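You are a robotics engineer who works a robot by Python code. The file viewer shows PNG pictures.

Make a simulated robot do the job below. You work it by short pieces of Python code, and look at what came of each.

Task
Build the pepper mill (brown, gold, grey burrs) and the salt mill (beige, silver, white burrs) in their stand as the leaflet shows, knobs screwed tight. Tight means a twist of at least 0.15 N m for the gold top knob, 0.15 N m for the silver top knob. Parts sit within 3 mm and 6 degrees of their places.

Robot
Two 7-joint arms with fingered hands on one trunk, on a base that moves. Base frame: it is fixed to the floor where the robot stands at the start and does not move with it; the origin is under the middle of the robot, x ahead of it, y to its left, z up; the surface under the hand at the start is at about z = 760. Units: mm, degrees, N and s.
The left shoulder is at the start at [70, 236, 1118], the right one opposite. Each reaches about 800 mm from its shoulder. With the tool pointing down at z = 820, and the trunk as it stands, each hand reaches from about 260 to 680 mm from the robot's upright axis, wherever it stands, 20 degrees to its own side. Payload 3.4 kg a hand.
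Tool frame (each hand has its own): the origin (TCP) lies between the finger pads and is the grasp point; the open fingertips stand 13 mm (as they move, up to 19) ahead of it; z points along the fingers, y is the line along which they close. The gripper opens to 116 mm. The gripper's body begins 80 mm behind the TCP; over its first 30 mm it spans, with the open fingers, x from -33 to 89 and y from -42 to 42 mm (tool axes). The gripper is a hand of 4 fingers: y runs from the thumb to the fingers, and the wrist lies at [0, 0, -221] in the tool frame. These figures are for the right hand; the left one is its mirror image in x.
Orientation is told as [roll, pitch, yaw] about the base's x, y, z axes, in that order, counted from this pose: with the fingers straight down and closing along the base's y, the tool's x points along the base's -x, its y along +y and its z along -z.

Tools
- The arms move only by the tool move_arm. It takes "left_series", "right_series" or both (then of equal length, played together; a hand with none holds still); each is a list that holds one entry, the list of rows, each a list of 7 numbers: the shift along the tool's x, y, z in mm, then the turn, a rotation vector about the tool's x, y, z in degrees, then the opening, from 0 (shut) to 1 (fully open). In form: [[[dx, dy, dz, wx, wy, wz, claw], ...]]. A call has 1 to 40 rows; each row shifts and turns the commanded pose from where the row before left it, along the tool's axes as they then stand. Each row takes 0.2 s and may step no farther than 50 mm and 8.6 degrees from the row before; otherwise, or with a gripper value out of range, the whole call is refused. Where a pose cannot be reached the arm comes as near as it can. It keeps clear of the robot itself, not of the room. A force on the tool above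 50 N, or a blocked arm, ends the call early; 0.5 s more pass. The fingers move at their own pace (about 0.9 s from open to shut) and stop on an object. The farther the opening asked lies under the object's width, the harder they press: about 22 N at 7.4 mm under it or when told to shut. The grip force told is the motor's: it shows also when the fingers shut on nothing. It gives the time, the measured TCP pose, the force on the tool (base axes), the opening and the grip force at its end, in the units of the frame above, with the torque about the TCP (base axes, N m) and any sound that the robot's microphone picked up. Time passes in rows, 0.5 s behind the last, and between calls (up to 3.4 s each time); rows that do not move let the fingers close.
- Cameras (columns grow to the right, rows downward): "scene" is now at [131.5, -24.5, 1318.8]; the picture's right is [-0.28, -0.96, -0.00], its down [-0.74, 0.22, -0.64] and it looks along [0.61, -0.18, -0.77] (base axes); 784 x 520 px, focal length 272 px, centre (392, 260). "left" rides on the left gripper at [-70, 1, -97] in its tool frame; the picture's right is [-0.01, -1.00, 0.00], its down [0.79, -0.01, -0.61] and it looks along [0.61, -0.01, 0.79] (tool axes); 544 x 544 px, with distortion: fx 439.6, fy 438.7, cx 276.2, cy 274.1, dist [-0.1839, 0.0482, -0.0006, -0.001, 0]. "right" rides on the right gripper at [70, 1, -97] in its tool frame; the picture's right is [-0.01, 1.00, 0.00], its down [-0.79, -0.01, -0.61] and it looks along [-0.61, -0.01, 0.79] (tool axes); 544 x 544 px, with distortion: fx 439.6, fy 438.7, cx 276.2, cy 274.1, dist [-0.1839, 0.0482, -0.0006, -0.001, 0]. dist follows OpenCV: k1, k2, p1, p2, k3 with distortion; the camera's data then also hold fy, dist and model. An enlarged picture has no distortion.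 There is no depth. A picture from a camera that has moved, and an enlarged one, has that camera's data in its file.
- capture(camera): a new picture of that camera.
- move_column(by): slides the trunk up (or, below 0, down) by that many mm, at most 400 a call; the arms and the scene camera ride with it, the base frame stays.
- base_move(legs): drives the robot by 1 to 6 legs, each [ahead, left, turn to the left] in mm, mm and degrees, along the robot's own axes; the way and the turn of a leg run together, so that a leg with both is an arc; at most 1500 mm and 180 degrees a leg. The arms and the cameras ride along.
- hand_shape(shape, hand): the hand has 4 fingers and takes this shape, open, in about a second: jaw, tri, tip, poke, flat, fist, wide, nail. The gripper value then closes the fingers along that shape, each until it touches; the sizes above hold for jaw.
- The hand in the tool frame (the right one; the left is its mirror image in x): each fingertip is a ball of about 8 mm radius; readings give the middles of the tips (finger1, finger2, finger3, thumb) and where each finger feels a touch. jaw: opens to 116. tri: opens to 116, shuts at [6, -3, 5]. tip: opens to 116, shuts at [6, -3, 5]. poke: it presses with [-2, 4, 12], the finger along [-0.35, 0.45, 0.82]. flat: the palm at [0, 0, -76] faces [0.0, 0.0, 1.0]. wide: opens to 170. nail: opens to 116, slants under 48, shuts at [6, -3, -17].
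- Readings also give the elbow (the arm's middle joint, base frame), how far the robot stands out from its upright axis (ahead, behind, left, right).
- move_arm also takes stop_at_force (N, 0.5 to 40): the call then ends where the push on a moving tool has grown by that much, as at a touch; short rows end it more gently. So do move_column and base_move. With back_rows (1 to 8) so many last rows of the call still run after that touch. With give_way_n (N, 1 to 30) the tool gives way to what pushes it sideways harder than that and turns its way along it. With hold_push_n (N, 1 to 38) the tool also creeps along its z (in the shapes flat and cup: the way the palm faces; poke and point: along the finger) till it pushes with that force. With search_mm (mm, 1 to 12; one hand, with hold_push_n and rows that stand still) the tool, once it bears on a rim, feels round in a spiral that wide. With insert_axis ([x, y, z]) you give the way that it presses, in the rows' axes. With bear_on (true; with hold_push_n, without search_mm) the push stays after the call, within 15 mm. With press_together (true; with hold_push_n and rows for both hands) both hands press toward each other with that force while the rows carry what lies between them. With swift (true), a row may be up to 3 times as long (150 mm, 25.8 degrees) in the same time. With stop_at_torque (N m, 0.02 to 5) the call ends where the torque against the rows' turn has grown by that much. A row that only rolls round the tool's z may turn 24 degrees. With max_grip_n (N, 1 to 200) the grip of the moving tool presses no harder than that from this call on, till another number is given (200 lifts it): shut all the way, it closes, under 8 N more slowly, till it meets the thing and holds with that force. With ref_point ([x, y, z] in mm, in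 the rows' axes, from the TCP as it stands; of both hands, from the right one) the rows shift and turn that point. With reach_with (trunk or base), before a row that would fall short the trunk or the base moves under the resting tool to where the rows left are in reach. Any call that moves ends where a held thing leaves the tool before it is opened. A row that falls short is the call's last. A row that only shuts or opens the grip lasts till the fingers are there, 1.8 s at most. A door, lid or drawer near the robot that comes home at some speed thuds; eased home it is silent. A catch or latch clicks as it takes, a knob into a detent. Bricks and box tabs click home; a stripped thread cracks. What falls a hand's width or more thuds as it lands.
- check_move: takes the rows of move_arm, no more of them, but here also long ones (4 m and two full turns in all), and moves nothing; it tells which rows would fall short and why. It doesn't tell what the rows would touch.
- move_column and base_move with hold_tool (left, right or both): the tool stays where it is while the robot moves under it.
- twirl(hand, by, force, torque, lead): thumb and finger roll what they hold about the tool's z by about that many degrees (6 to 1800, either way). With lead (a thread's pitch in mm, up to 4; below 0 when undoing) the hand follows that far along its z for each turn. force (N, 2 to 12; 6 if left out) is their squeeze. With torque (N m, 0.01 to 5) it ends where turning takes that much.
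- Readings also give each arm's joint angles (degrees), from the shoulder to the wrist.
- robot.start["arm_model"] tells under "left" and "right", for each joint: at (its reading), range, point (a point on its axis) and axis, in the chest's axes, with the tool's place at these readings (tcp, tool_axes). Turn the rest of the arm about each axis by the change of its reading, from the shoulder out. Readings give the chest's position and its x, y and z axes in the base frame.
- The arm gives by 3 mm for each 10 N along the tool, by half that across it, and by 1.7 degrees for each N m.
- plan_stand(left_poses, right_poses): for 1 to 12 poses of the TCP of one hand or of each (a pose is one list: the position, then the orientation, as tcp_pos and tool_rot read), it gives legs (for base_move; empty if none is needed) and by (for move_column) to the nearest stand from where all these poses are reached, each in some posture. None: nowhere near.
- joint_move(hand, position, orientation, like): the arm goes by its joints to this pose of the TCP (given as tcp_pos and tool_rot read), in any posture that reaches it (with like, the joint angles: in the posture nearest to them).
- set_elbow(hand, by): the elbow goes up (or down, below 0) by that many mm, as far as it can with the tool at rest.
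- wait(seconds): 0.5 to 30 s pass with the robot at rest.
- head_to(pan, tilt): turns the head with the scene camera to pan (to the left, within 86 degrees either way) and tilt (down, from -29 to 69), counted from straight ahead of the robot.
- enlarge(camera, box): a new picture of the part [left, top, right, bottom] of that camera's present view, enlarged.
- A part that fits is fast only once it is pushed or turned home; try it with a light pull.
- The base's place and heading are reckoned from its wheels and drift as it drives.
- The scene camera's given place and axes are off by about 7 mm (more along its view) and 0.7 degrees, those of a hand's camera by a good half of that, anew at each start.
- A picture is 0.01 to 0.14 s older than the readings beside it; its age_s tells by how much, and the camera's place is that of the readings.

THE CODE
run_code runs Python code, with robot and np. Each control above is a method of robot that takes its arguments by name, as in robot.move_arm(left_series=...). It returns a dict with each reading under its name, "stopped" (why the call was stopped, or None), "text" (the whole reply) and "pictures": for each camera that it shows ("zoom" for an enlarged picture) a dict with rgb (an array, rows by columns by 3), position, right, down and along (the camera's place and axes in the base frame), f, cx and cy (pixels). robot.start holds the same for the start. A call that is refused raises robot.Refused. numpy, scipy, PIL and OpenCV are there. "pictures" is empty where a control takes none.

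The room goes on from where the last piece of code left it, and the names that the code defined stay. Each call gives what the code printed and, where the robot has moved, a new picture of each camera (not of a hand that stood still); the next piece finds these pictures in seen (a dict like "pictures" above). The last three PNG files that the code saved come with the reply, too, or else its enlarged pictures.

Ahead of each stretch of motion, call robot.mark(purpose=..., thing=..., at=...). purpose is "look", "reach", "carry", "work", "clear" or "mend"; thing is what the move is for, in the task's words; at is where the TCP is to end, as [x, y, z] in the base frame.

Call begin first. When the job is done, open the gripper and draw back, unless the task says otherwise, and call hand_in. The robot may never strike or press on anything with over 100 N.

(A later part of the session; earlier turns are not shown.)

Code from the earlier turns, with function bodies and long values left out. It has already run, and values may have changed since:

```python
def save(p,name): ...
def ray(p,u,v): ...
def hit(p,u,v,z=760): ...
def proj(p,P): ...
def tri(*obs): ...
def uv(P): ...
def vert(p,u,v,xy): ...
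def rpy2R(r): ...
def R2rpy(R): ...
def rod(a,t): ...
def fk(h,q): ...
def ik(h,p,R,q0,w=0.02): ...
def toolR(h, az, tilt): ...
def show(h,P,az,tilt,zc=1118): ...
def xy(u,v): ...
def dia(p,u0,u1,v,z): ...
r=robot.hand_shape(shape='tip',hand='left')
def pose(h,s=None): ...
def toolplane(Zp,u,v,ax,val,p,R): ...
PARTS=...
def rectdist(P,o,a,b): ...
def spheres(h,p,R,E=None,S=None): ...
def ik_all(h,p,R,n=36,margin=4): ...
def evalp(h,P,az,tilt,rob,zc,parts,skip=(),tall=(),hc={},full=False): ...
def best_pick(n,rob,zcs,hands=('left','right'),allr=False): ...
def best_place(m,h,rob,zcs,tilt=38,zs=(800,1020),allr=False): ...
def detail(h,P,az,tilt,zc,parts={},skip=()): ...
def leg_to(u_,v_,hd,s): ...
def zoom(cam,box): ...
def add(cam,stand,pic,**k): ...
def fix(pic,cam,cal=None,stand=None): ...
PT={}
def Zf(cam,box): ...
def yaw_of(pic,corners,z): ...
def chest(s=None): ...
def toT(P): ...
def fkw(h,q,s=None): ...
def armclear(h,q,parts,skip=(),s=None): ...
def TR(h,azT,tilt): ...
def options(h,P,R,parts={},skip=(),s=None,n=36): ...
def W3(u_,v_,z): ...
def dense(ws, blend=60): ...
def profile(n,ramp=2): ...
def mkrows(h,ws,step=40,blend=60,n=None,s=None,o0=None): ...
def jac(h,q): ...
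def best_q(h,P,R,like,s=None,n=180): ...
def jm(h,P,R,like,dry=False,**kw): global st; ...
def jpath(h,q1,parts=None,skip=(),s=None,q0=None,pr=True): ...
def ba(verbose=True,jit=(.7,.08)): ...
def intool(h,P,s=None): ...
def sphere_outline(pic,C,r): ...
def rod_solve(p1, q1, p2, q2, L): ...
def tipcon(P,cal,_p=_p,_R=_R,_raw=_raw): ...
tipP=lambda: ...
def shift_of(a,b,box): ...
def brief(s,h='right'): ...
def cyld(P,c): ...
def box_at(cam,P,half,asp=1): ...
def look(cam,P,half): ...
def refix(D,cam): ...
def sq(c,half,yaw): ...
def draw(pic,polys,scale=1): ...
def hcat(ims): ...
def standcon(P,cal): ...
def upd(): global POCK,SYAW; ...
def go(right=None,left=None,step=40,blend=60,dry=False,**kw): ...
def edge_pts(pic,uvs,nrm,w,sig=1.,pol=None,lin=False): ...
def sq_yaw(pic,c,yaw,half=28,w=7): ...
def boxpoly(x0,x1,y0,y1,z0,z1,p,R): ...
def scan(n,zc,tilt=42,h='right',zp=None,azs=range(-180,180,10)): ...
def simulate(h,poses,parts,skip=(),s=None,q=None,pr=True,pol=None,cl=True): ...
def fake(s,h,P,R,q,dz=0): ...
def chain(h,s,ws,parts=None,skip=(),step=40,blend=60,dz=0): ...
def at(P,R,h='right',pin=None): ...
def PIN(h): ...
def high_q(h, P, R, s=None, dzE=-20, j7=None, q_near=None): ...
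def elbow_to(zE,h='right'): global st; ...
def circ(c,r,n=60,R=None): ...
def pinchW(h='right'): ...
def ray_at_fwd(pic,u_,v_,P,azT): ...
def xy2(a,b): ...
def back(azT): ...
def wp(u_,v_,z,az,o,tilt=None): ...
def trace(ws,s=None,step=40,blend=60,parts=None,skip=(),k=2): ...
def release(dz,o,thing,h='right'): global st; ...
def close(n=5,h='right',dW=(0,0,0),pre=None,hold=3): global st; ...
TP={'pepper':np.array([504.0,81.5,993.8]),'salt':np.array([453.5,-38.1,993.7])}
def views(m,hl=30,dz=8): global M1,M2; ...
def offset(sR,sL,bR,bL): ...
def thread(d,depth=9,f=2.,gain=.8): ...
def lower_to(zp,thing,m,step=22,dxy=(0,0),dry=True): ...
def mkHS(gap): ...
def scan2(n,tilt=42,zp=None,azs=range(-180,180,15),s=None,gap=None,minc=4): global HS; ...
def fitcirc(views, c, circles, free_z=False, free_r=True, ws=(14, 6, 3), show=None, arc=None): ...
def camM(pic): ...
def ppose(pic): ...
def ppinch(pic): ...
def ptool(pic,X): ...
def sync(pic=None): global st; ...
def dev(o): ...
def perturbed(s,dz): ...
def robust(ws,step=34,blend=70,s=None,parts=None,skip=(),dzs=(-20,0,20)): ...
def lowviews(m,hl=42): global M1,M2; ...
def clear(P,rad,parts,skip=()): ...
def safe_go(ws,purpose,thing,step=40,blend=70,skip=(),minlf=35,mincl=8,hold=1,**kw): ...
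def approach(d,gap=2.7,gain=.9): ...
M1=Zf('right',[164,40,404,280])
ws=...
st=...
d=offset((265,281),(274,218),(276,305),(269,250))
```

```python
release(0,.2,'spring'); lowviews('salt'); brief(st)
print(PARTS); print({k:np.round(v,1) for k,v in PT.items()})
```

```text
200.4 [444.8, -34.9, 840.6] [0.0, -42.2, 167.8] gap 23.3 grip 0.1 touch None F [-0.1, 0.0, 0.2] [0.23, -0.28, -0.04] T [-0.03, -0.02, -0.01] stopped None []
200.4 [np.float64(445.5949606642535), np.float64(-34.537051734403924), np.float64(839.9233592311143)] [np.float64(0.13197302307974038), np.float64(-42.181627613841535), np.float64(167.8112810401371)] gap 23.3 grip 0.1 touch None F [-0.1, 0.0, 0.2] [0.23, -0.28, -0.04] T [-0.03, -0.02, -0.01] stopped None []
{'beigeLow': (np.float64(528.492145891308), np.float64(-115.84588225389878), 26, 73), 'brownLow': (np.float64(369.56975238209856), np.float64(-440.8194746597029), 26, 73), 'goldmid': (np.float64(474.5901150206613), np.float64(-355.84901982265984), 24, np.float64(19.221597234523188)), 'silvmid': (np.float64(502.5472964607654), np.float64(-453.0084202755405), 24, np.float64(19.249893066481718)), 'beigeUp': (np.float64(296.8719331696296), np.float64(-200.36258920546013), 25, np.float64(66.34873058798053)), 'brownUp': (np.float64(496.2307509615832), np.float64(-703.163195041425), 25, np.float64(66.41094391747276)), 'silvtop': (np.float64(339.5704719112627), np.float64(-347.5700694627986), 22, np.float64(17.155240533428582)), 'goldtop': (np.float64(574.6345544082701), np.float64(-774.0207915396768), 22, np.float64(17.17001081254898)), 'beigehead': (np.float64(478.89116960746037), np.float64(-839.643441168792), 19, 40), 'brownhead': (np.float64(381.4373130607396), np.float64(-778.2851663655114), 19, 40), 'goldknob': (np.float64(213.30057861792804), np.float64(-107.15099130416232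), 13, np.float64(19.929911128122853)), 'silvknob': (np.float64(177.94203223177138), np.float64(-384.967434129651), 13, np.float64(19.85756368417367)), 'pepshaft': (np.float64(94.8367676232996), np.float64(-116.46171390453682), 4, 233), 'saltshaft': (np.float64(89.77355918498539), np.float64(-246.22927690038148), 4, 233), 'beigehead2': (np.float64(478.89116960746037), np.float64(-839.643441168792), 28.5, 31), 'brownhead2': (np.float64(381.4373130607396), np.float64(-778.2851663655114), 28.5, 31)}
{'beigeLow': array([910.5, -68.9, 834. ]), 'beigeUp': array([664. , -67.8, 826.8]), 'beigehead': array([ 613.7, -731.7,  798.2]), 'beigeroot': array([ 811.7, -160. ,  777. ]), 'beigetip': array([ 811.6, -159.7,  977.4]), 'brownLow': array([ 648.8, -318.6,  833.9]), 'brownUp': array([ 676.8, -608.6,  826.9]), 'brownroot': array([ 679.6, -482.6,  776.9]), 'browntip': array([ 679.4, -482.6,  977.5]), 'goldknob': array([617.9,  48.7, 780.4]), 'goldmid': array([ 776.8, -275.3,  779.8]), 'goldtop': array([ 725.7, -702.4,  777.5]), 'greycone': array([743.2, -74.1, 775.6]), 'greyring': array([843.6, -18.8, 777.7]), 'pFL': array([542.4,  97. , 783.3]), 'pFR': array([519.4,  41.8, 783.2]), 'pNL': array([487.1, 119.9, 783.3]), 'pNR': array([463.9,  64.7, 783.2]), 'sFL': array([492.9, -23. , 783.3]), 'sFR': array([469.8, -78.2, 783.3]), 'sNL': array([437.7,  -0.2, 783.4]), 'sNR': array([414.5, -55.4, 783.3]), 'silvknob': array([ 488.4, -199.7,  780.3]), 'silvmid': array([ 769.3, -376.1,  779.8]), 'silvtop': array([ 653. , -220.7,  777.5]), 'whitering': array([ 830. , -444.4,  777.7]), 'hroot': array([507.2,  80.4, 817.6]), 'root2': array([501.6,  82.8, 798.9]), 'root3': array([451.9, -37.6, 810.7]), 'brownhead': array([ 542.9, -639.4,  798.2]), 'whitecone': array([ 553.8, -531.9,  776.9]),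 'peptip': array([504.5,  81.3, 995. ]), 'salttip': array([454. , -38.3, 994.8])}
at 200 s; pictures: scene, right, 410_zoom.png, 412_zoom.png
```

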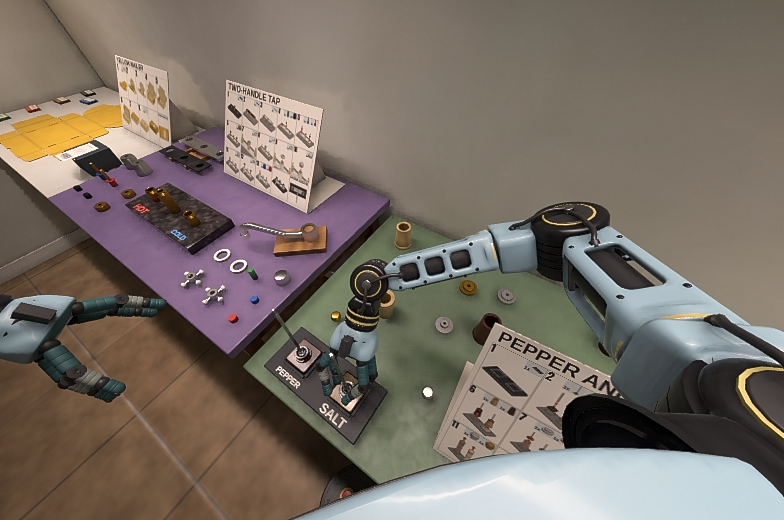

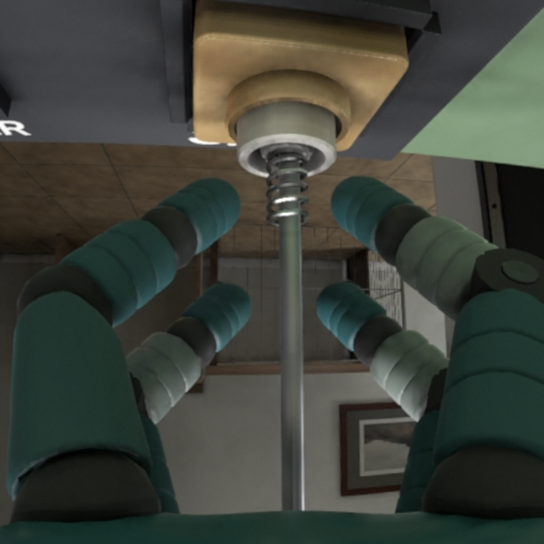

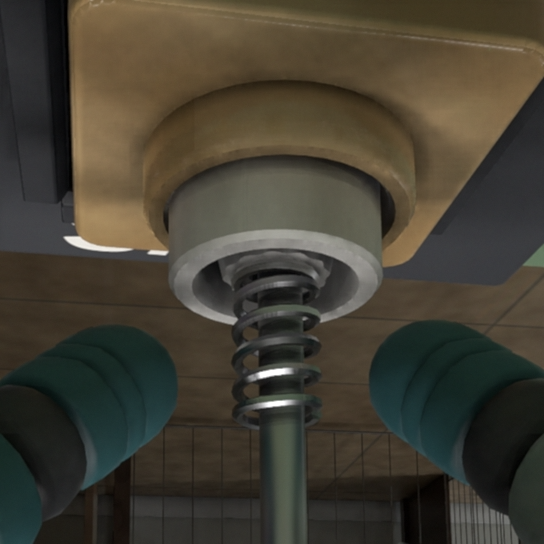

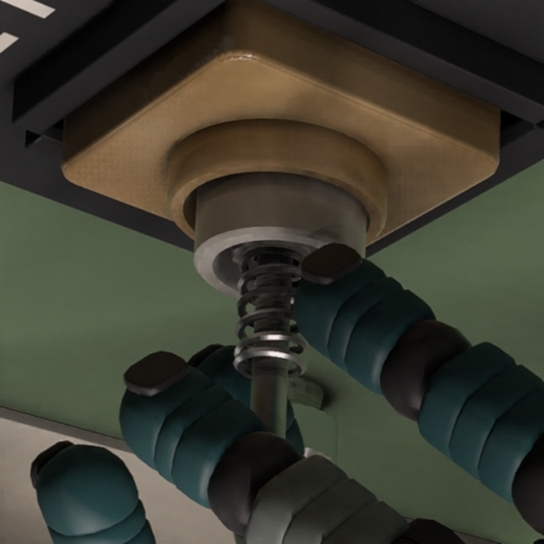

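```python
A=look('scene',PT['beigeLow']-[0,0,35],22); B=look('scene',PT['brownLow']-[0,0,35],26)
L=robot.capture(camera='left')['pictures']['left']
from PIL import Image
Image.fromarray(L['rgb']).save('l.png')
Image.fromarray(np.hstack([A['rgb'][:520,:520],B['rgb'][:520,:520]])).save('ab.png')
print(A['rgb'].shape)
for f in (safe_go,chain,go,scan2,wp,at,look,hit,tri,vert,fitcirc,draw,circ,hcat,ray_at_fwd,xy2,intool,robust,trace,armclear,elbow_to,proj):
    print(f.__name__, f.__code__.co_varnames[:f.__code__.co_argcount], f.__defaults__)
```

```text
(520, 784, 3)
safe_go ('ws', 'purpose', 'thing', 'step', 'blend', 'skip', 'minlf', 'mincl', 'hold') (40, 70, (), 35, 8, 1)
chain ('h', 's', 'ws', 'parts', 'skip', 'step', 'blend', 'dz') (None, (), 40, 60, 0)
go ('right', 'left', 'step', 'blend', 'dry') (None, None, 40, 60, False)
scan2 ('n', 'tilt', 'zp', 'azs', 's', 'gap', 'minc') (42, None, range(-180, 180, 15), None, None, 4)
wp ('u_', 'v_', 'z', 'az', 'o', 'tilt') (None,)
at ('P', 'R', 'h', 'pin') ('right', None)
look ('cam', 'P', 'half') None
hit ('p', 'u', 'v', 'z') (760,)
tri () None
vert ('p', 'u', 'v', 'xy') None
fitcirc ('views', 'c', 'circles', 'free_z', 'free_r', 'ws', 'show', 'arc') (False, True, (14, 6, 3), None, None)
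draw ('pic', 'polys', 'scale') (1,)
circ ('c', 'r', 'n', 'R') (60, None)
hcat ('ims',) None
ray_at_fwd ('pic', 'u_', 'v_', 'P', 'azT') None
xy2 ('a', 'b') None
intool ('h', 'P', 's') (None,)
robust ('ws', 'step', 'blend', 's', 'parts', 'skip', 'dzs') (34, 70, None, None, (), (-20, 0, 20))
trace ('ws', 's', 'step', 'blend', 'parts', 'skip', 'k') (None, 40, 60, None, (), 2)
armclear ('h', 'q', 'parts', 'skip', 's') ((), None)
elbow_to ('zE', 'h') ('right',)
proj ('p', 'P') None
at 200 s; pictures: l.png, ab.png
```

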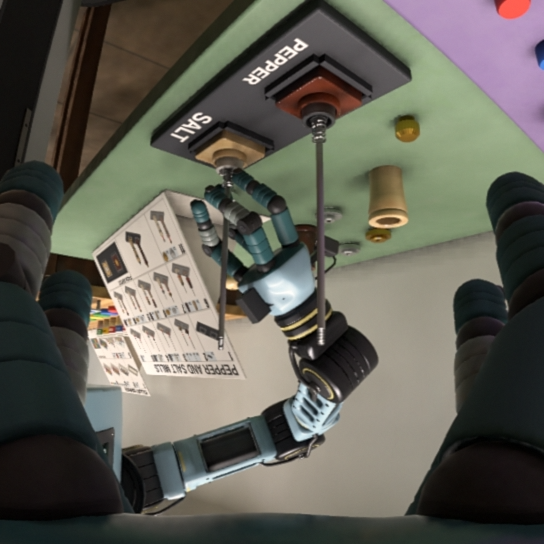

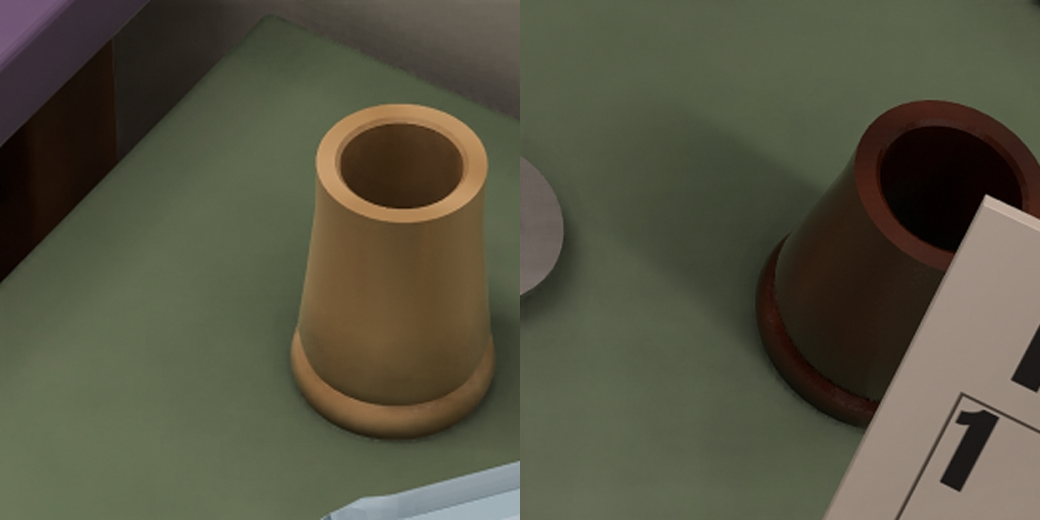

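```python
print(scan2('brownLow',42,822,range(100,251,10),gap=66))
print(scan2('beigeLow',42,822,range(20,200,10),gap=66))
```

```text
None
None
at 200 s; pictures: none, as the robot has not moved
```

```python
scan2('brownLow',42,62,range(100,251,10),gap=66)
print()
scan2('beigeLow',42,62,range(20,200,10),gap=66)
```

```text
brownLow 100 hand 74 silvmid  | [-35 124 -32 125  69  25 -89] Ez1296 leaf82 mg19 | [ -35  124  -32  125 -111  -25   91] Ez1296 leaf82 mg19
brownLow 110 hand 75 silvmid  | [-30 119 -31 120  34  23 -64] Ez1283 leaf99 mg24 | [ -36  125  -29  120 -132  -27  105] Ez1294 leaf101 mg22
brownLow 120 hand 75 goldmid  | [-27 113 -29 115   2  28 -42] Ez1266 leaf116 mg29 | [ -44  131  -25  115 -137  -35  106] Ez1298 leaf119 mg16
brownLow 130 hand 72 silvtop  | [-34 113 -20 111  -6  35 -40] Ez1261 leaf123 mg32 | [ -46  132  -21  111 -149  -39  112] Ez1293 leaf123 mg15
brownLow 140 hand 67 silvtop  | [  83   92 -119  107  -50   54  -13] Ez1177 leaf103 mg28
brownLow 150 hand 62 silvtop  | [ 64  87 -98 103 -51  62 -19] Ez1171 leaf100 mg41 | [ 64  87 -98 103 129 -62 161] Ez1171 leaf100 mg11
brownLow 160 hand 57 silvtop  | [  68   83 -101   99  -53   68  -24] Ez1165 leaf97 mg45 | [  68   83 -101   99  127  -68  156] Ez1165 leaf97 mg16
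brownLow 170 hand 53 silvtop  | [  69   79 -100   96  -55   75  -29] Ez1159 leaf94 mg40 | [  69   79 -100   96  125  -75  151] Ez1159 leaf94 mg21
brownLow 180 hand 51 silvtop  | [  88   73 -122   93  -52   76  -37] Ez1174 leaf104 mg25 | [  88   73 -122   93  128  -76  143] Ez1174 leaf104 mg25
brownLow 190 hand 49 silvtop  | [  85   69 -118   91  -56   82  -41] Ez1168 leaf101 mg29 | [  85   69 -118   91  124  -82  139] Ez1168 leaf101 mg29
brownLow 200 hand 49 silvtop  | [  82   66 -114   90  -60   87  -46] Ez1163 leaf98 mg28 | [  82   66 -114   90  120  -87  134] Ez1163 leaf98 mg28
brownLow 210 hand 50 silvtop  | [  80   63 -111   89  -65   91  -50] Ez1157 leaf95 mg24 | [  80   63 -111   89  115  -91  130] Ez1157 leaf95 mg24
brownLow 220 hand 52 silvtop  | [  88   58 -122   90  -65   90  -57] Ez1173 leaf103 mg25 | [  88   58 -122   90  115  -90  123] Ez1173 leaf103 mg25
brownLow 230 hand 56 silvtop  | [  87   56 -120   91  -70   93  -61] Ez1168 leaf101 mg22 | [  87   56 -120   91  110  -93  119] Ez1168 leaf101 mg22
brownLow 240 hand 60 silvtop  | [  85   54 -118   93  -75   96  -65] Ez1164 leaf99 mg19 | [  85   54 -118   93  105  -96  115] Ez1164 leaf99 mg19
brownLow 250 hand 64 silvtop  | [  92   50 -127   95  -76   93  -70] Ez1182 leaf108 mg20 | [  92   50 -127   95  104  -93  110] Ez1182 leaf108 mg20

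beigeLow 20 hand 77 wall  | [  83   20 -119   59   51  -54    6] Ez1149 leaf87 mg28
beigeLow 30 hand 73 wall  | [  63   28  -80   65 -152   58  162] Ez1080 leaf42 mg10 | [  85   24 -121   65   49  -46    1] Ez1157 leaf94 mg26
beigeLow 40 hand 70 wall  | [  68   32  -89   68 -144   49  157] Ez1100 leaf58 mg15 | [  87   28 -123   68   49  -38   -6] Ez1164 leaf98 mg24
beigeLow 50 hand 69 wall  | [  73   35  -99   69 -135   38  149] Ez1121 leaf73 mg23 | [  84   33 -117   69   50  -32  -21] Ez1153 leaf93 mg30
beigeLow 60 hand 66 wall  | [  84   34 -118   68 -119   23  141] Ez1156 leaf94 mg29 | [  84   34 -118   68   61  -23  -39] Ez1156 leaf94 mg29
beigeLow 70 hand 62 wall  | [  85   35 -120   65  -94   17  109] Ez1157 leaf95 mg27 | [  85   35 -120   65   86  -17  -71] Ez1157 leaf95 mg27
beigeLow 80 hand 60 wall  | [  84   35 -120   59  -56   18   64] Ez1155 leaf94 mg27 | [  84   35 -120   59  124  -18 -116] Ez1155 leaf94 mg27
beigeLow 90 hand 59 wall  | [  83   32 -121   51  -31   26   33] Ez1149 leaf90 mg26 | [  79   34 -112   51  138  -28 -142] Ez1138 leaf84 mg26
beigeLow 100 hand 56 wall  | [  80   28 -121   38  -19   39   14] Ez1136 leaf81 mg26 | [  72   30  -95   38  133  -43 -157] Ez1113 leaf66 mg15
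at 200 s; pictures: none, as the robot has not moved
```

```python
P0=pinchW(); u0,v0=uv(P0)
Pb=P0+back(188)*55+[0,0,35]; ub,vb=uv(Pb)
ws=[wp(ub,vb,Pb[2],188,.3),wp(300,-300,895,182,.55),wp(385,-400,885,177,.6),wp(378,-441,848,175,.6)]
r=chain('right',st,ws,skip=('saltshaft',))
print(np.round(r['right_tcp_pos'],1) if isinstance(r,dict) and 'right_tcp_pos' in r else type(r))
```

```text
Traceback (most recent call last):
  File "code133", line 1, in <module>
    P0=pinchW(); u0,v0=uv(P0)
                 ^^^^^
ValueError: too many values to unpack (expected 2)
at 200 s; pictures: none, as the robot has not moved
```

```python
P0=pinchW()
Pb=P0+back(188)*55+[0,0,35]; ub,vb=uv(Pb)[:2]
ws=[wp(ub,vb,Pb[2],188,.3),wp(300,-300,895,182,.55),wp(385,-400,885,177,.6),wp(378,-441,848,175,.6)]
r=chain('right',st,ws,skip=('saltshaft',))
print(type(r), uv(P0))
```

```text
right 14 rows; min clear 12 brownLow row 13 leaflet 52 maxerr 0.2 end q [  74.   78. -101.   95.  -56.   81.  -30.] elbow [ 384. -693. 1166.] min mg 29
<class 'dict'> [  91.99 -242.78  823.58]
at 200 s; pictures: none, as the robot has not moved
```

```python
safe_go(ws,'reach','brown lower body',skip=('saltshaft',)); brief(st)
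Z=Zf('right',[100,0,444,344]); sync(Z)
print(pinchW(), uv(pinchW()))
```

```text
right 14 rows; min clear 12 brownLow row 13 leaflet 52 maxerr 0.2 end q [  74.   78. -101.   95.  -56.   81.  -30.] elbow [ 384. -693. 1166.] min mg 29
right tcp [ 646.6 -317.4  862.8] err [ 0.81 -0.28 -1.51] [ 0.46  0.11 -0.24] gap 69.0 grip 0.1 F [0.1, 0.1, 0.1] 
   q [70.5, 78.5, -97.6, 94.9, -56.2, 81.4, -30.4] elbow [574.2, -564.6, 1166.0] tips [[19.1, 41.9, 4.4], [-19.8, 43.8, 5.2], [-19.2, -41.8, 5.0], [18.7, -43.6, 5.5]]
stopped None ["right joints allow a turn about the tool's z of: [200.0, -140.0]"] chest [208.0, -195.6, 1195.4]
203.8 [646.6, -317.4, 862.8] [-0.5, -42.3, 154.8] gap 69.0 grip 0.1 touch None F [0.1, 0.1, 0.1] None T [0.0, 0.04, 0.02] stopped None []
[ 656.05 -323.18  847.21] [ 378.05 -442.51  847.21]
at 204 s; pictures: scene, right, 421_zoom.png
```

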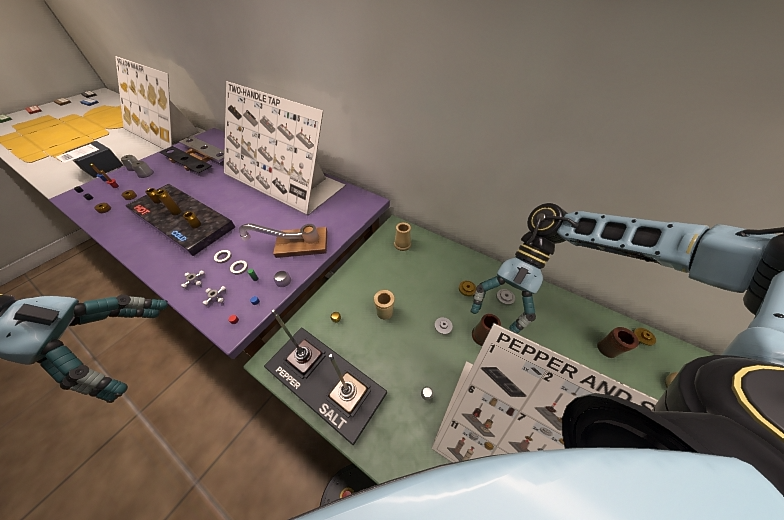

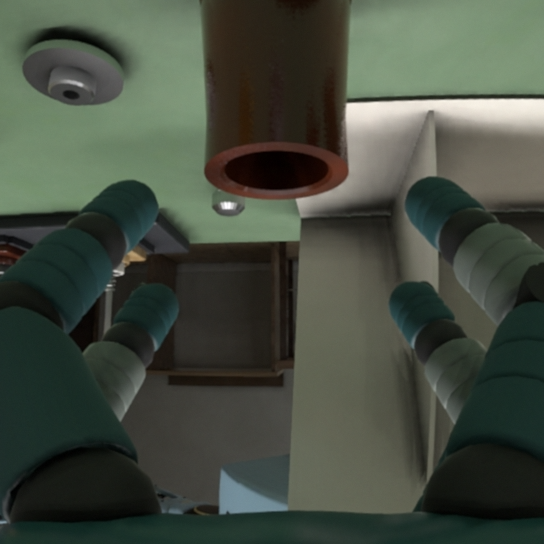

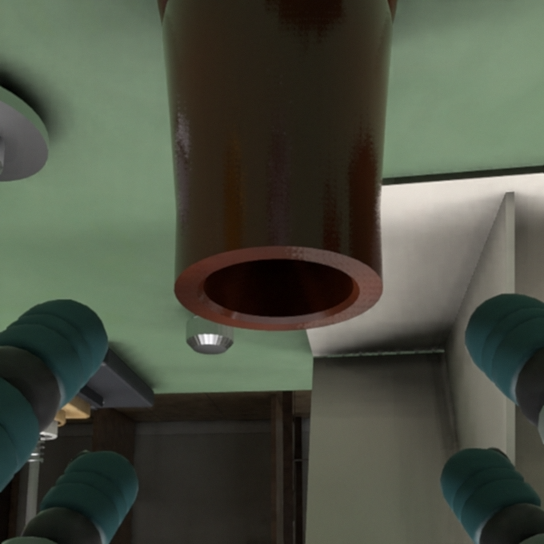

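```python
from scipy.optimize import least_squares
def ell(pic,ext,z=None,r=None,c0=None):
    # ext = (umin,umax,vmin,vmax) of a horizontal circle's image; solve for centre and (r or z)
    th=np.linspace(0,2*np.pi,360,endpoint=False)
    def ex(c,rr):
        pts=np.array([proj(pic,c+rr*np.array([np.cos(t),np.sin(t),0])) for t in th])
        return np.array([pts[:,0].min(),pts[:,0].max(),pts[:,1].min(),pts[:,1].max()])
    e=np.array([np.nan if x is None else x for x in ext],float); m=~np.isnan(e)
    if z is not None and r is None:
        s=least_squares(lambda p:(ex(np.array([p[0],p[1],z]),p[2])-e)[m],[c0[0],c0[1],20]); c=np.r_[s.x[:2],z]; rr=s.x[2]
    elif z is None:
        s=least_squares(lambda p:(ex(p,r)-e)[m],c0); c=s.x; rr=r
    else:
        s=least_squares(lambda p:(ex(np.array([p[0],p[1],z]),r)-e)[m],c0[:2]); c=np.r_[s.x,z]; rr=r
    print('centre',np.round(c,1),'uv',np.round(uv(c),1),'r',round(rr,2),'res',np.round(s.fun,1))
    return c,rr
for z in (832,833,834,835): ell(Z,(174,383,246,331),z=z,c0=PT['brownLow'])
print(PT['brownLow'])
```

```text
centre [ 644.2 -315.5  832. ] uv [ 364.3 -439.5  832. ] r 22.18 res [-0.1  0.1  0.2 -0.2]
centre [ 646.3 -316.6  833. ] uv [ 366.6 -439.7  833. ] r 21.77 res [-0.1  0.1  0.2 -0.2]
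centre [ 648.4 -317.6  834. ] uv [ 369.  -439.9  834. ] r 21.36 res [-0.1  0.1  0.2 -0.2]
centre [ 650.6 -318.6  835. ] uv [ 371.3 -440.1  835. ] r 20.94 res [-0.1  0.1  0.2 -0.2]
[ 648.8  -318.61  833.88]
at 204 s; pictures: none, as the robot has not moved
```

```python
C=np.array([648.4,-317.7,822.0])
R=TR('right',175,42)
robot.mark(purpose='reach',thing='brown lower body',at=list(map(float,at(C,R))))
go(right=[(at(C+[0,0,4],R),R,.55),(at(C,R),R,.5)],step=12,blend=4,hold=1)
print(pinchW()-C)
Z=Zf('right',[100,40,444,384]); sync(Z); print(pinchW()-C)
```

```text
right tcp [ 639.8 -313.6  838.4] err [ 2.14 -0.53  0.09] [-0.04 -0.43 -0.23] gap 57.7 grip 0.1 F [0.0, 1.0, -0.4] 
   q [67.8, 76.6, -98.6, 94.6, -57.3, 77.3, -30.8] elbow [573.7, -558.7, 1158.0] tips [[18.8, 36.2, 5.4], [-19.6, 37.7, 5.1], [-19.1, -37.3, 4.7], [18.7, -36.7, 4.3]]
stopped None ["right joints allow a turn about the tool's z of: [200.0, -140.0]"] chest [207.9, -195.6, 1195.4]
[ 2.24 -0.59  0.17]
[-0.21 -0.59 -0.41]
at 206 s; pictures: scene, right, 424_zoom.png
```

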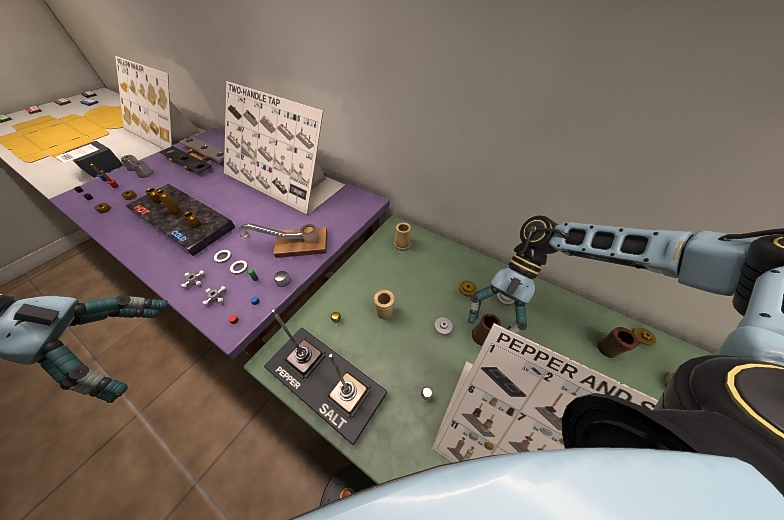

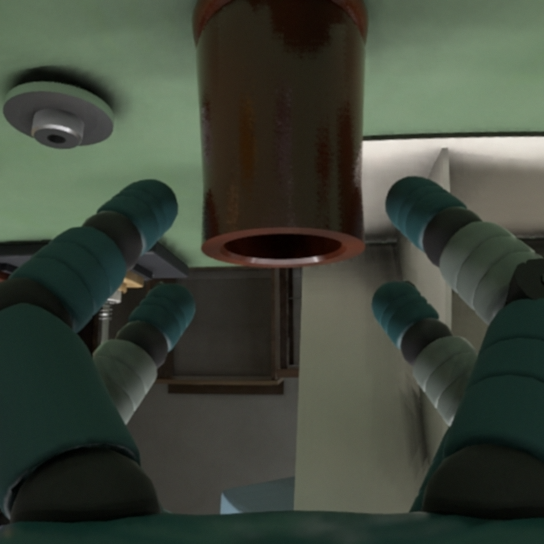

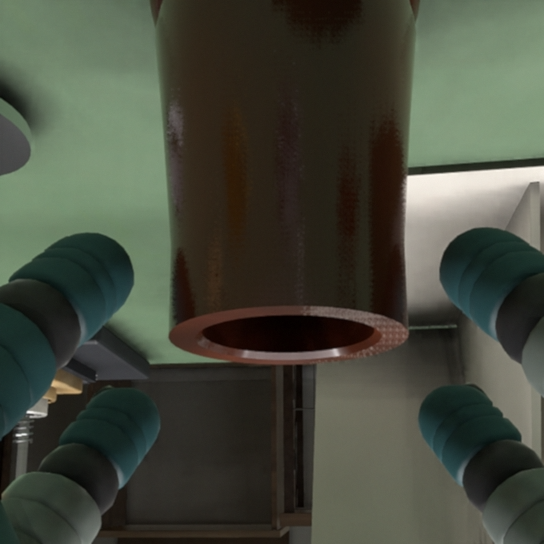

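```python
c,rr=ell(Z,(169,409,305,366),r=21.33,c0=np.r_[C[:2],834]); print('off',c[:2]-pinchW()[:2])
d=np.r_[c[:2]-pinchW()[:2],0]
if np.linalg.norm(d)<1.6:
    close(7,hold=7); brief(st)
```

```text
centre [ 648.7 -318.5  833.9] uv [ 369.5 -440.7  833.9] r 21.33 res [-0.3  0.3  1.2 -1.7]
off [ 0.48 -0.21]
208.5 [639.6, -313.3, 838.7] [-0.2, -41.6, 154.6] gap 27.3 grip 7.1 touch [[18.0, 21.4, 5.0], None, None, [19.1, -21.9, 4.2]] F [-0.7, 0.2, 0.0] [0.08, 0.04, 0.09] T [0.01, -0.01, -0.01] stopped None []
[[19.1, 28.2, 3.9], [-18.9, 5.7, 2.6], [-19.7, -5.6, 4.0], [19.4, -27.7, 3.6]]
208.5 [639.6, -313.3, 838.7] [-0.2, -41.6, 154.6] gap 27.3 grip 7.1 touch [[18.0, 21.4, 5.0], None, None, [19.1, -21.9, 4.2]] F [-0.7, 0.2, 0.0] [0.08, 0.04, 0.09] T [0.01, -0.01, -0.01] stopped None []
at 208 s; pictures: scene, right
```

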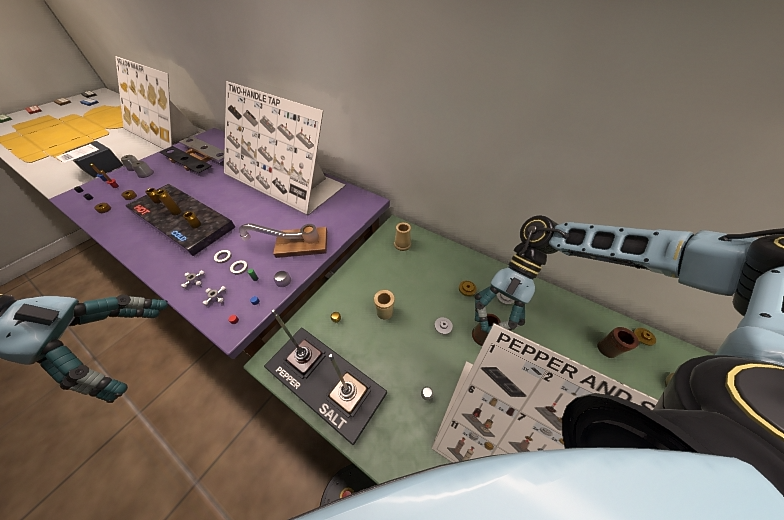

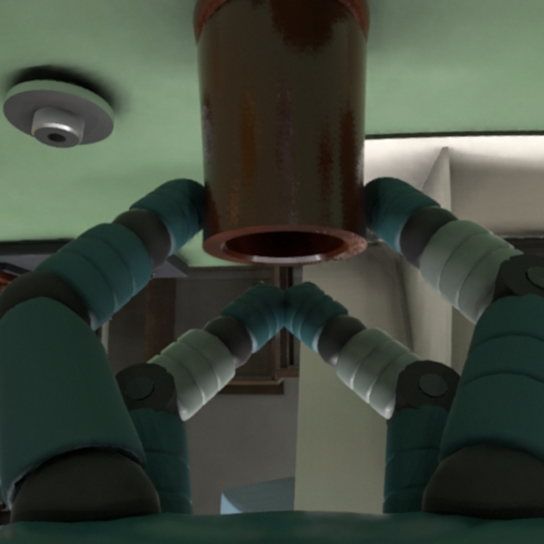

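```python
PARTS.pop('brownLow',None)
P0=pinchW(); u0,v0,_=uv(P0); ut,vt,_=uv(TP['pepper'])
ws=[wp(u0,v0,850,175,0,42),wp(u0-5,v0+30,910,175,0,42),wp(310,-270,1010,172,0,42),wp(190,-150,1072,170,0,42),wp(ut,vt,1072,170,0,42)]
r=chain('right',st,ws,step=34,blend=70)
print(ut,vt)
```

```text
right 19 rows; min clear 59 silvtop row 0 leaflet 75 maxerr 0.1 end q [ 95.  18. -86.  88. -52.  69.  35.] elbow [ 355. -418. 1222.] min mg 28
96.85699871626869 -116.85483216228896
at 208 s; pictures: none, as the robot has not moved
```

```python
safe_go(ws,'carry','brown lower body',step=34,blend=70); brief(st)
M1=Zf('right',[100,0,444,344]); sync(M1); M2=look('left',TP['pepper']+[0,0,35],90); print(pinchW(),TP['pepper'])
```

```text
right 19 rows; min clear 59 silvtop row 0 leaflet 75 maxerr 0.1 end q [ 95.  18. -86.  88. -52.  69.  35.] elbow [ 355. -418. 1222.] min mg 28
right tcp [ 491.8   86.  1088.7] err [-3.21  0.65  0.39] [-0.09  0.28  0.4 ] gap 26.9 grip 6.8 F [-0.5, -0.1, -0.6] 
   q [97.0, 18.3, -88.7, 88.8, -49.2, 67.8, 33.6] elbow [643.7, -291.7, 1232.2] tips [[19.1, 28.2, 3.9], [-19.1, 5.9, 4.0], [-19.0, -5.2, 4.0], [19.4, -27.7, 3.6]]
stopped None ["right joints allow a turn about the tool's z of: [190.0, -210.0]"] chest [207.4, -193.9, 1196.3]
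212.9 [491.8, 86.0, 1088.7] [0.3, -42.2, 149.9] gap 26.9 grip 6.8 touch [[18.0, 22.2, 5.6], None, None, [19.0, -22.2, 4.7]] F [-0.5, -0.1, -0.6] None T [0.02, 0.03, 0.01] stopped None []
[ 500.66   81.14 1072.32] [505.3  79.8 993.3]
at 213 s; pictures: scene, right, 430_zoom.png, 432_zoom.png
```

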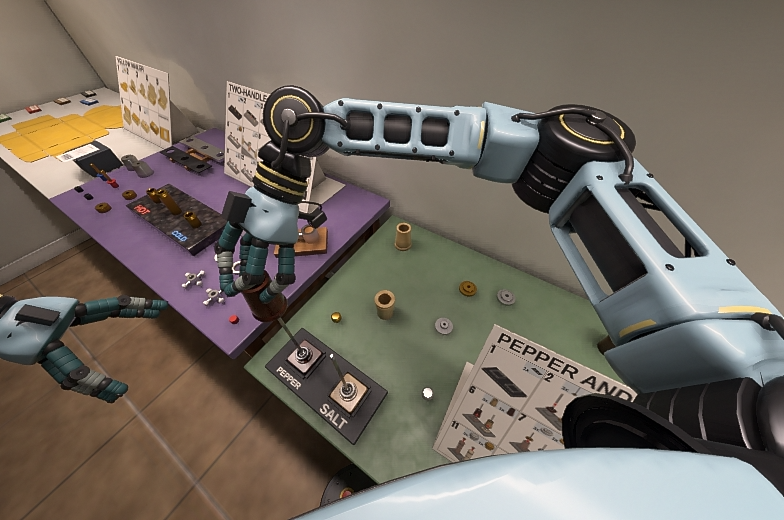

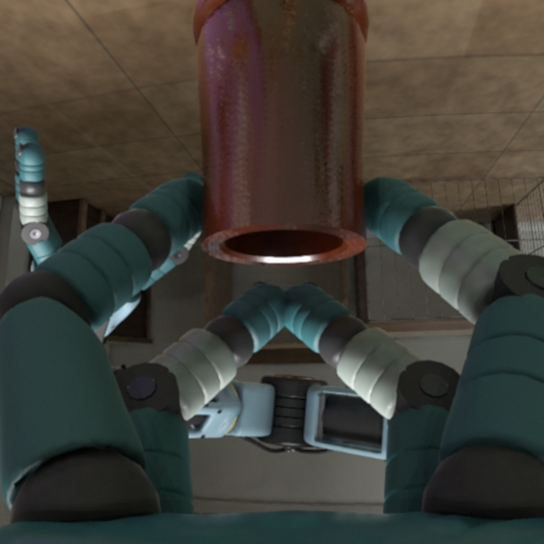

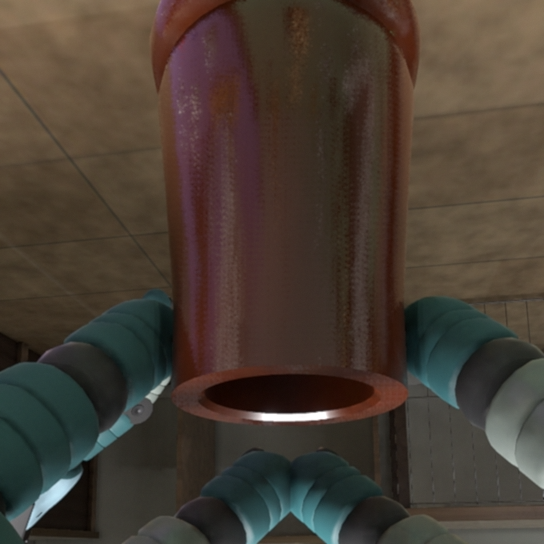

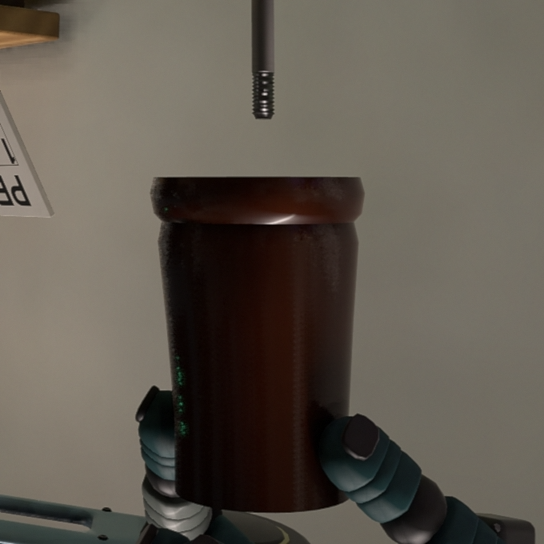

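```python
CP=np.array([503.5,81.5,800.])
CL=look('left',CP,60); CS=look('scene',CP,22)
print(CL['position'],CS['position'])
```

```text
[ 372.96  378.15 1014.28] [ 328.23 -156.33 1397.71]
at 213 s; pictures: 435_zoom.png, 437_zoom.png
```

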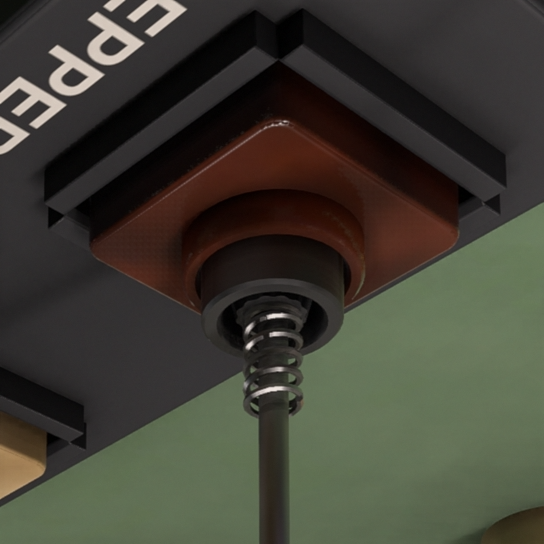

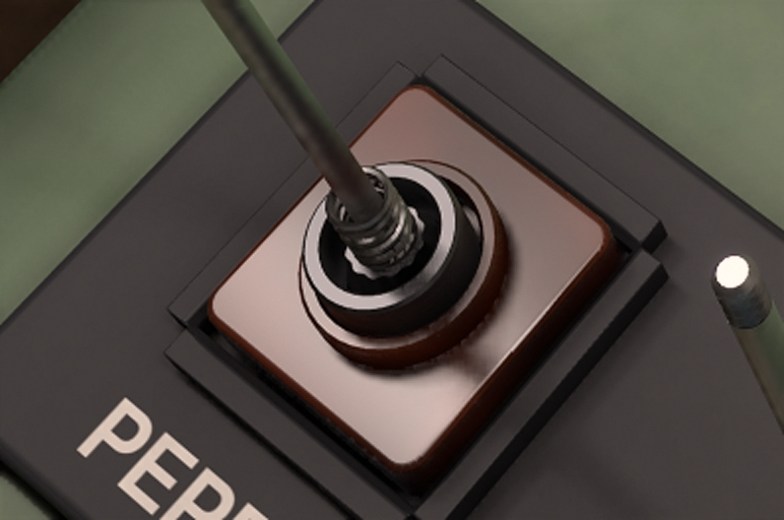

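```python
ell(CL,(202,344,278,361),z=810.8,c0=CP); ell(CS,(303,457,162,311),z=810.8,c0=CP)
ell(CL,(184,365,219,None),z=799,c0=CP); ell(CS,(298,503,159,352),z=799,c0=CP)
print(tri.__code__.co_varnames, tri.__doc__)
print(tri((CL,273,319),(CS,380,236.5)))
# body in the hand
cb,_=ell(M1,(172,409,365,425),r=21.33,c0=pinchW()+[0,0,12]); print(cb-pinchW())
print(ray_at_fwd(M2,257,177,pinchW(),-52), ray_at_fwd(M2,263,118,TP['pepper'],-52))
```

```text
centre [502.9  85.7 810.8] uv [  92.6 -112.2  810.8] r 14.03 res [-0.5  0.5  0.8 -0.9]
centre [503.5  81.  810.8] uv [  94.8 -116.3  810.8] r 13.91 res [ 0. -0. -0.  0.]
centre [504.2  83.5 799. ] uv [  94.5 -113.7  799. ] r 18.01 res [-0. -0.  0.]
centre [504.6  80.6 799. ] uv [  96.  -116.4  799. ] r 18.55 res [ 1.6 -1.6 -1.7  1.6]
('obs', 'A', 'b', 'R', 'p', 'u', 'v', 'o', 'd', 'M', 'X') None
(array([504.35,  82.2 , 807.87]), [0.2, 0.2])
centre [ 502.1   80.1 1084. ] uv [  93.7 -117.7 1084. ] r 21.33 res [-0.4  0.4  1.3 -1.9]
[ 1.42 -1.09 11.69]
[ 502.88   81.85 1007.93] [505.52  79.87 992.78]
at 213 s; pictures: none, as the robot has not moved
```

```python
lower_to(881,'brown lower body','pepper',dxy=(1.8,1.0))
M1=Zf('right',[140,100,404,364]); sync(M1); M2=look('left',CP+[0,0,20],70); M3=look('scene',CP+[0,0,20],30); print(pinchW())
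```

```text
right 12 rows; min clear 58 saltshaft row 6 leaflet 78 maxerr 0.2 end q [  79.   16. -100.   82.  -59.   55.   20.] elbow [ 342. -410. 1138.] min mg 39
right tcp [495.7  88.  896.6] err [ 3.44  0.37 -0.79] [-0.01 -0.43 -0.32] gap 26.6 grip 7.2 F [1.7, -1.0, -0.6] 
   q [78.2, 15.9, -99.0, 82.9, -60.1, 54.9, 20.8] elbow [632.6, -282.6, 1137.5] tips [[19.1, 28.2, 3.9], [-19.1, 5.9, 4.0], [-19.0, -5.2, 4.0], [19.4, -27.7, 3.6]]
stopped None ["right joints allow a turn about the tool's z of: [190.0, -190.0]"] chest [207.3, -193.8, 1196.3]
216.1 [495.7, 88.0, 896.6] [0.2, -42.0, 149.8] gap 26.6 grip 7.2 touch [[18.4, 21.5, 5.8], None, None, [19.1, -22.7, 4.3]] F [1.7, -1.0, -0.6] None T [-0.01, 0.04, -0.01] stopped None []
[504.51  82.71 880.35]
at 216 s; pictures: scene, right, 439_zoom.png, 441_zoom.png, 443_zoom.png
```

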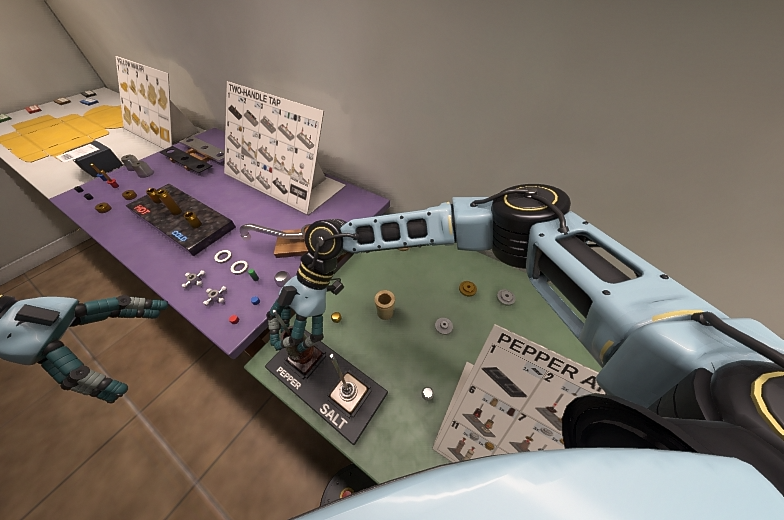

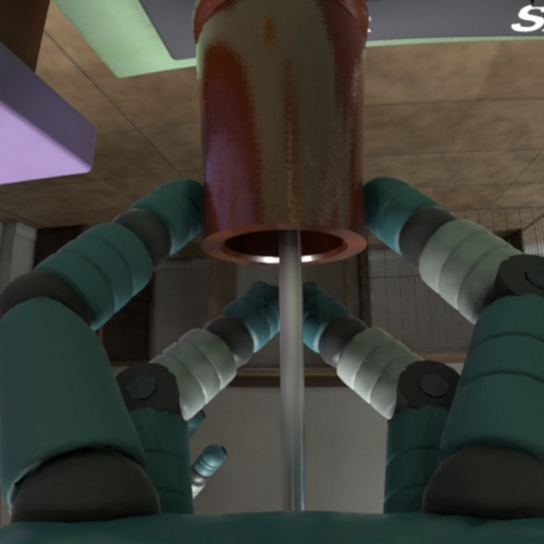

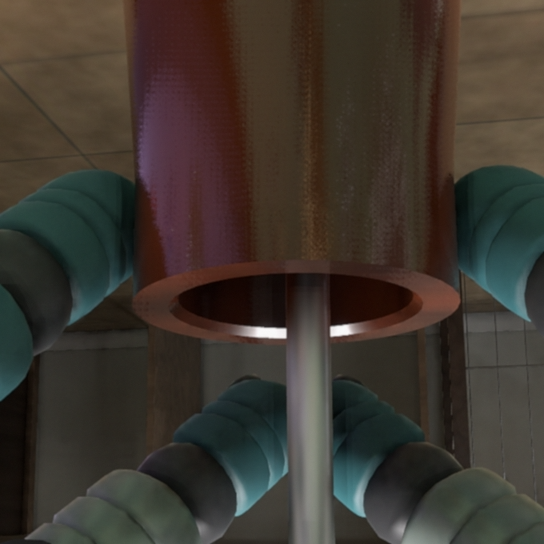

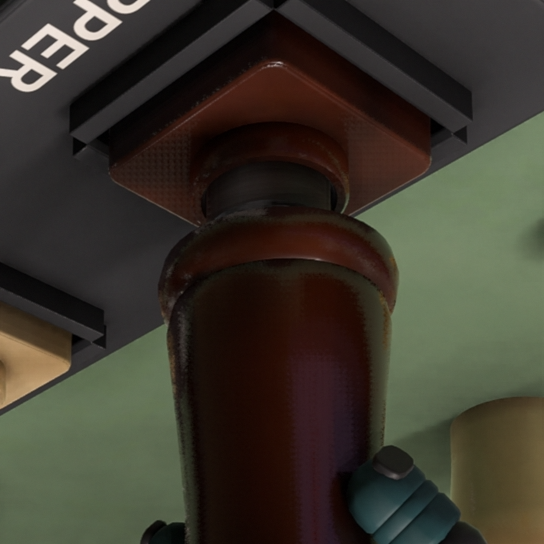

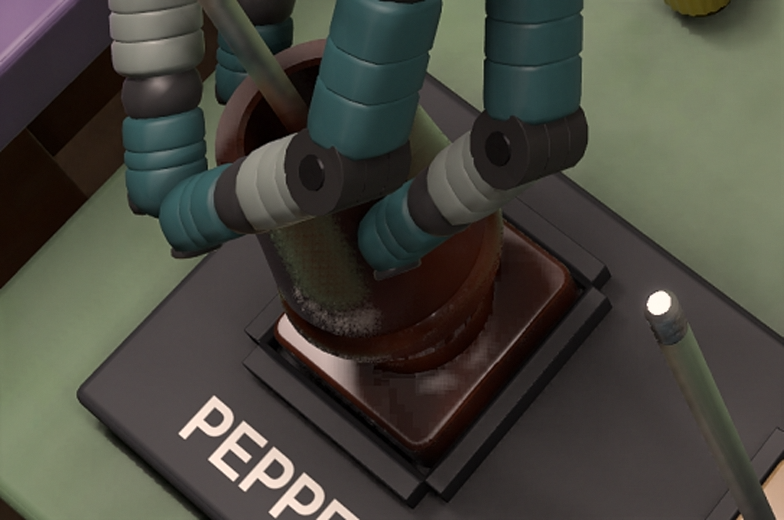

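```python
def latsolve(items):
    # items: (pic, pixel of target, z/anchor of target, pixel of part, anchor of part) -> xy move
    A=[];b=[]
    for pic,pt,Pt,pp,Pp in items:
        o=np.array(pic['position'])
        def ray(px):
            d=np.array(pic['along'])+np.array(pic['right'])*(px[0]-pic['cx'])/pic['f']+np.array(pic['down'])*(px[1]-pic['cy'])/pic['f']
            return d
        f=(np.array(Pt)-o)[:2]; f/=np.linalg.norm(f); n=np.array([-f[1],f[0]])
        def lat(px,P):
            d=ray(px); t=((np.array(P)-o)[:2]@f)/(d[:2]@f); return (o+t*d)[:2]@n
        e=lat(pt,Pt)-lat(pp,Pp); A.append(n); b.append(e); print('n',np.round(n,2),'e',round(e,2))
    return np.linalg.lstsq(np.array(A),np.array(b),rcond=None)[0]
Pm=np.array([504,81.5,850])
d=latsolve([(M1,(308,302),Pm,(296.5,302),Pm),(M2,(270.5,172),Pm,(278.5,290),Pm)]); print(d)
cb,_=ell(M1,(132,461,260,344),r=21.33,c0=pinchW()+[0,0,12])
c2,_=ell(M2,(158,399,207,None),z=820,c0=CP)
c3,_=ell(M3,(277,503,None,364),z=821,c0=CP)
```

```text
n [-0.48 -0.88] e 1.54
n [0.91 0.4 ] e -1.65
[-1.35 -1.01]
centre [506.3  81.6 892.1] uv [  97.2 -114.9  892.1] r 21.33 res [-0.4  0.4  1.5 -2.2]
centre [505.4  84.8 820. ] uv [  95.3 -112.1  820. ] r 27.02 res [-0.  0. -0.]
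centre [505.8  81.9 821. ] uv [  96.6 -114.7  821. ] r 27.52 res [ 0. -0. -0.]
at 216 s; pictures: none, as the robot has not moved
```

```python
p,R=pose('right')
dd=np.array([-1.5,-0.8,0])
robot.mark(purpose='carry',thing='brown lower body',at=list(map(float,p+dd+[0,0,-26])))
go(right=[(p+dd+[0,0,-3],R,0),(p+dd+[0,0,-26.5],R,0)],step=5,blend=0.5,stop_at_force=2.5); brief(st)
M1=Zf('right',[140,100,404,364]); sync(M1); M2=look('left',CP+[0,0,20],70); print(pinchW())
```

```text
right tcp [496.   86.9 869.7] err [ 3.21 -0.61 -0.49] [ 0.11 -0.2   0.09] gap 26.6 grip 7.0 F [0.4, 0.3, 0.8] 
   q [75.3, 15.0, -100.0, 80.5, -61.0, 53.6, 18.4] elbow [631.9, -284.1, 1124.3] tips [[19.1, 28.2, 3.9], [-19.1, 5.9, 4.0], [-19.0, -5.2, 4.0], [19.4, -27.7, 3.6]]
stopped None ["right joints allow a turn about the tool's z of: [190.0, -190.0]"] chest [207.1, -193.8, 1196.3]
218.6 [496.0, 86.9, 869.7] [0.2, -42.0, 149.8] gap 26.6 grip 7.0 touch [[18.3, 22.0, 4.8], None, None, [19.4, -21.5, 4.7]] F [0.4, 0.3, 0.8] None T [0.01, 0.02, -0.02] stopped None []
[504.3   81.32 853.9 ]
at 219 s; pictures: scene, right, 446_zoom.png, 448_zoom.png
```

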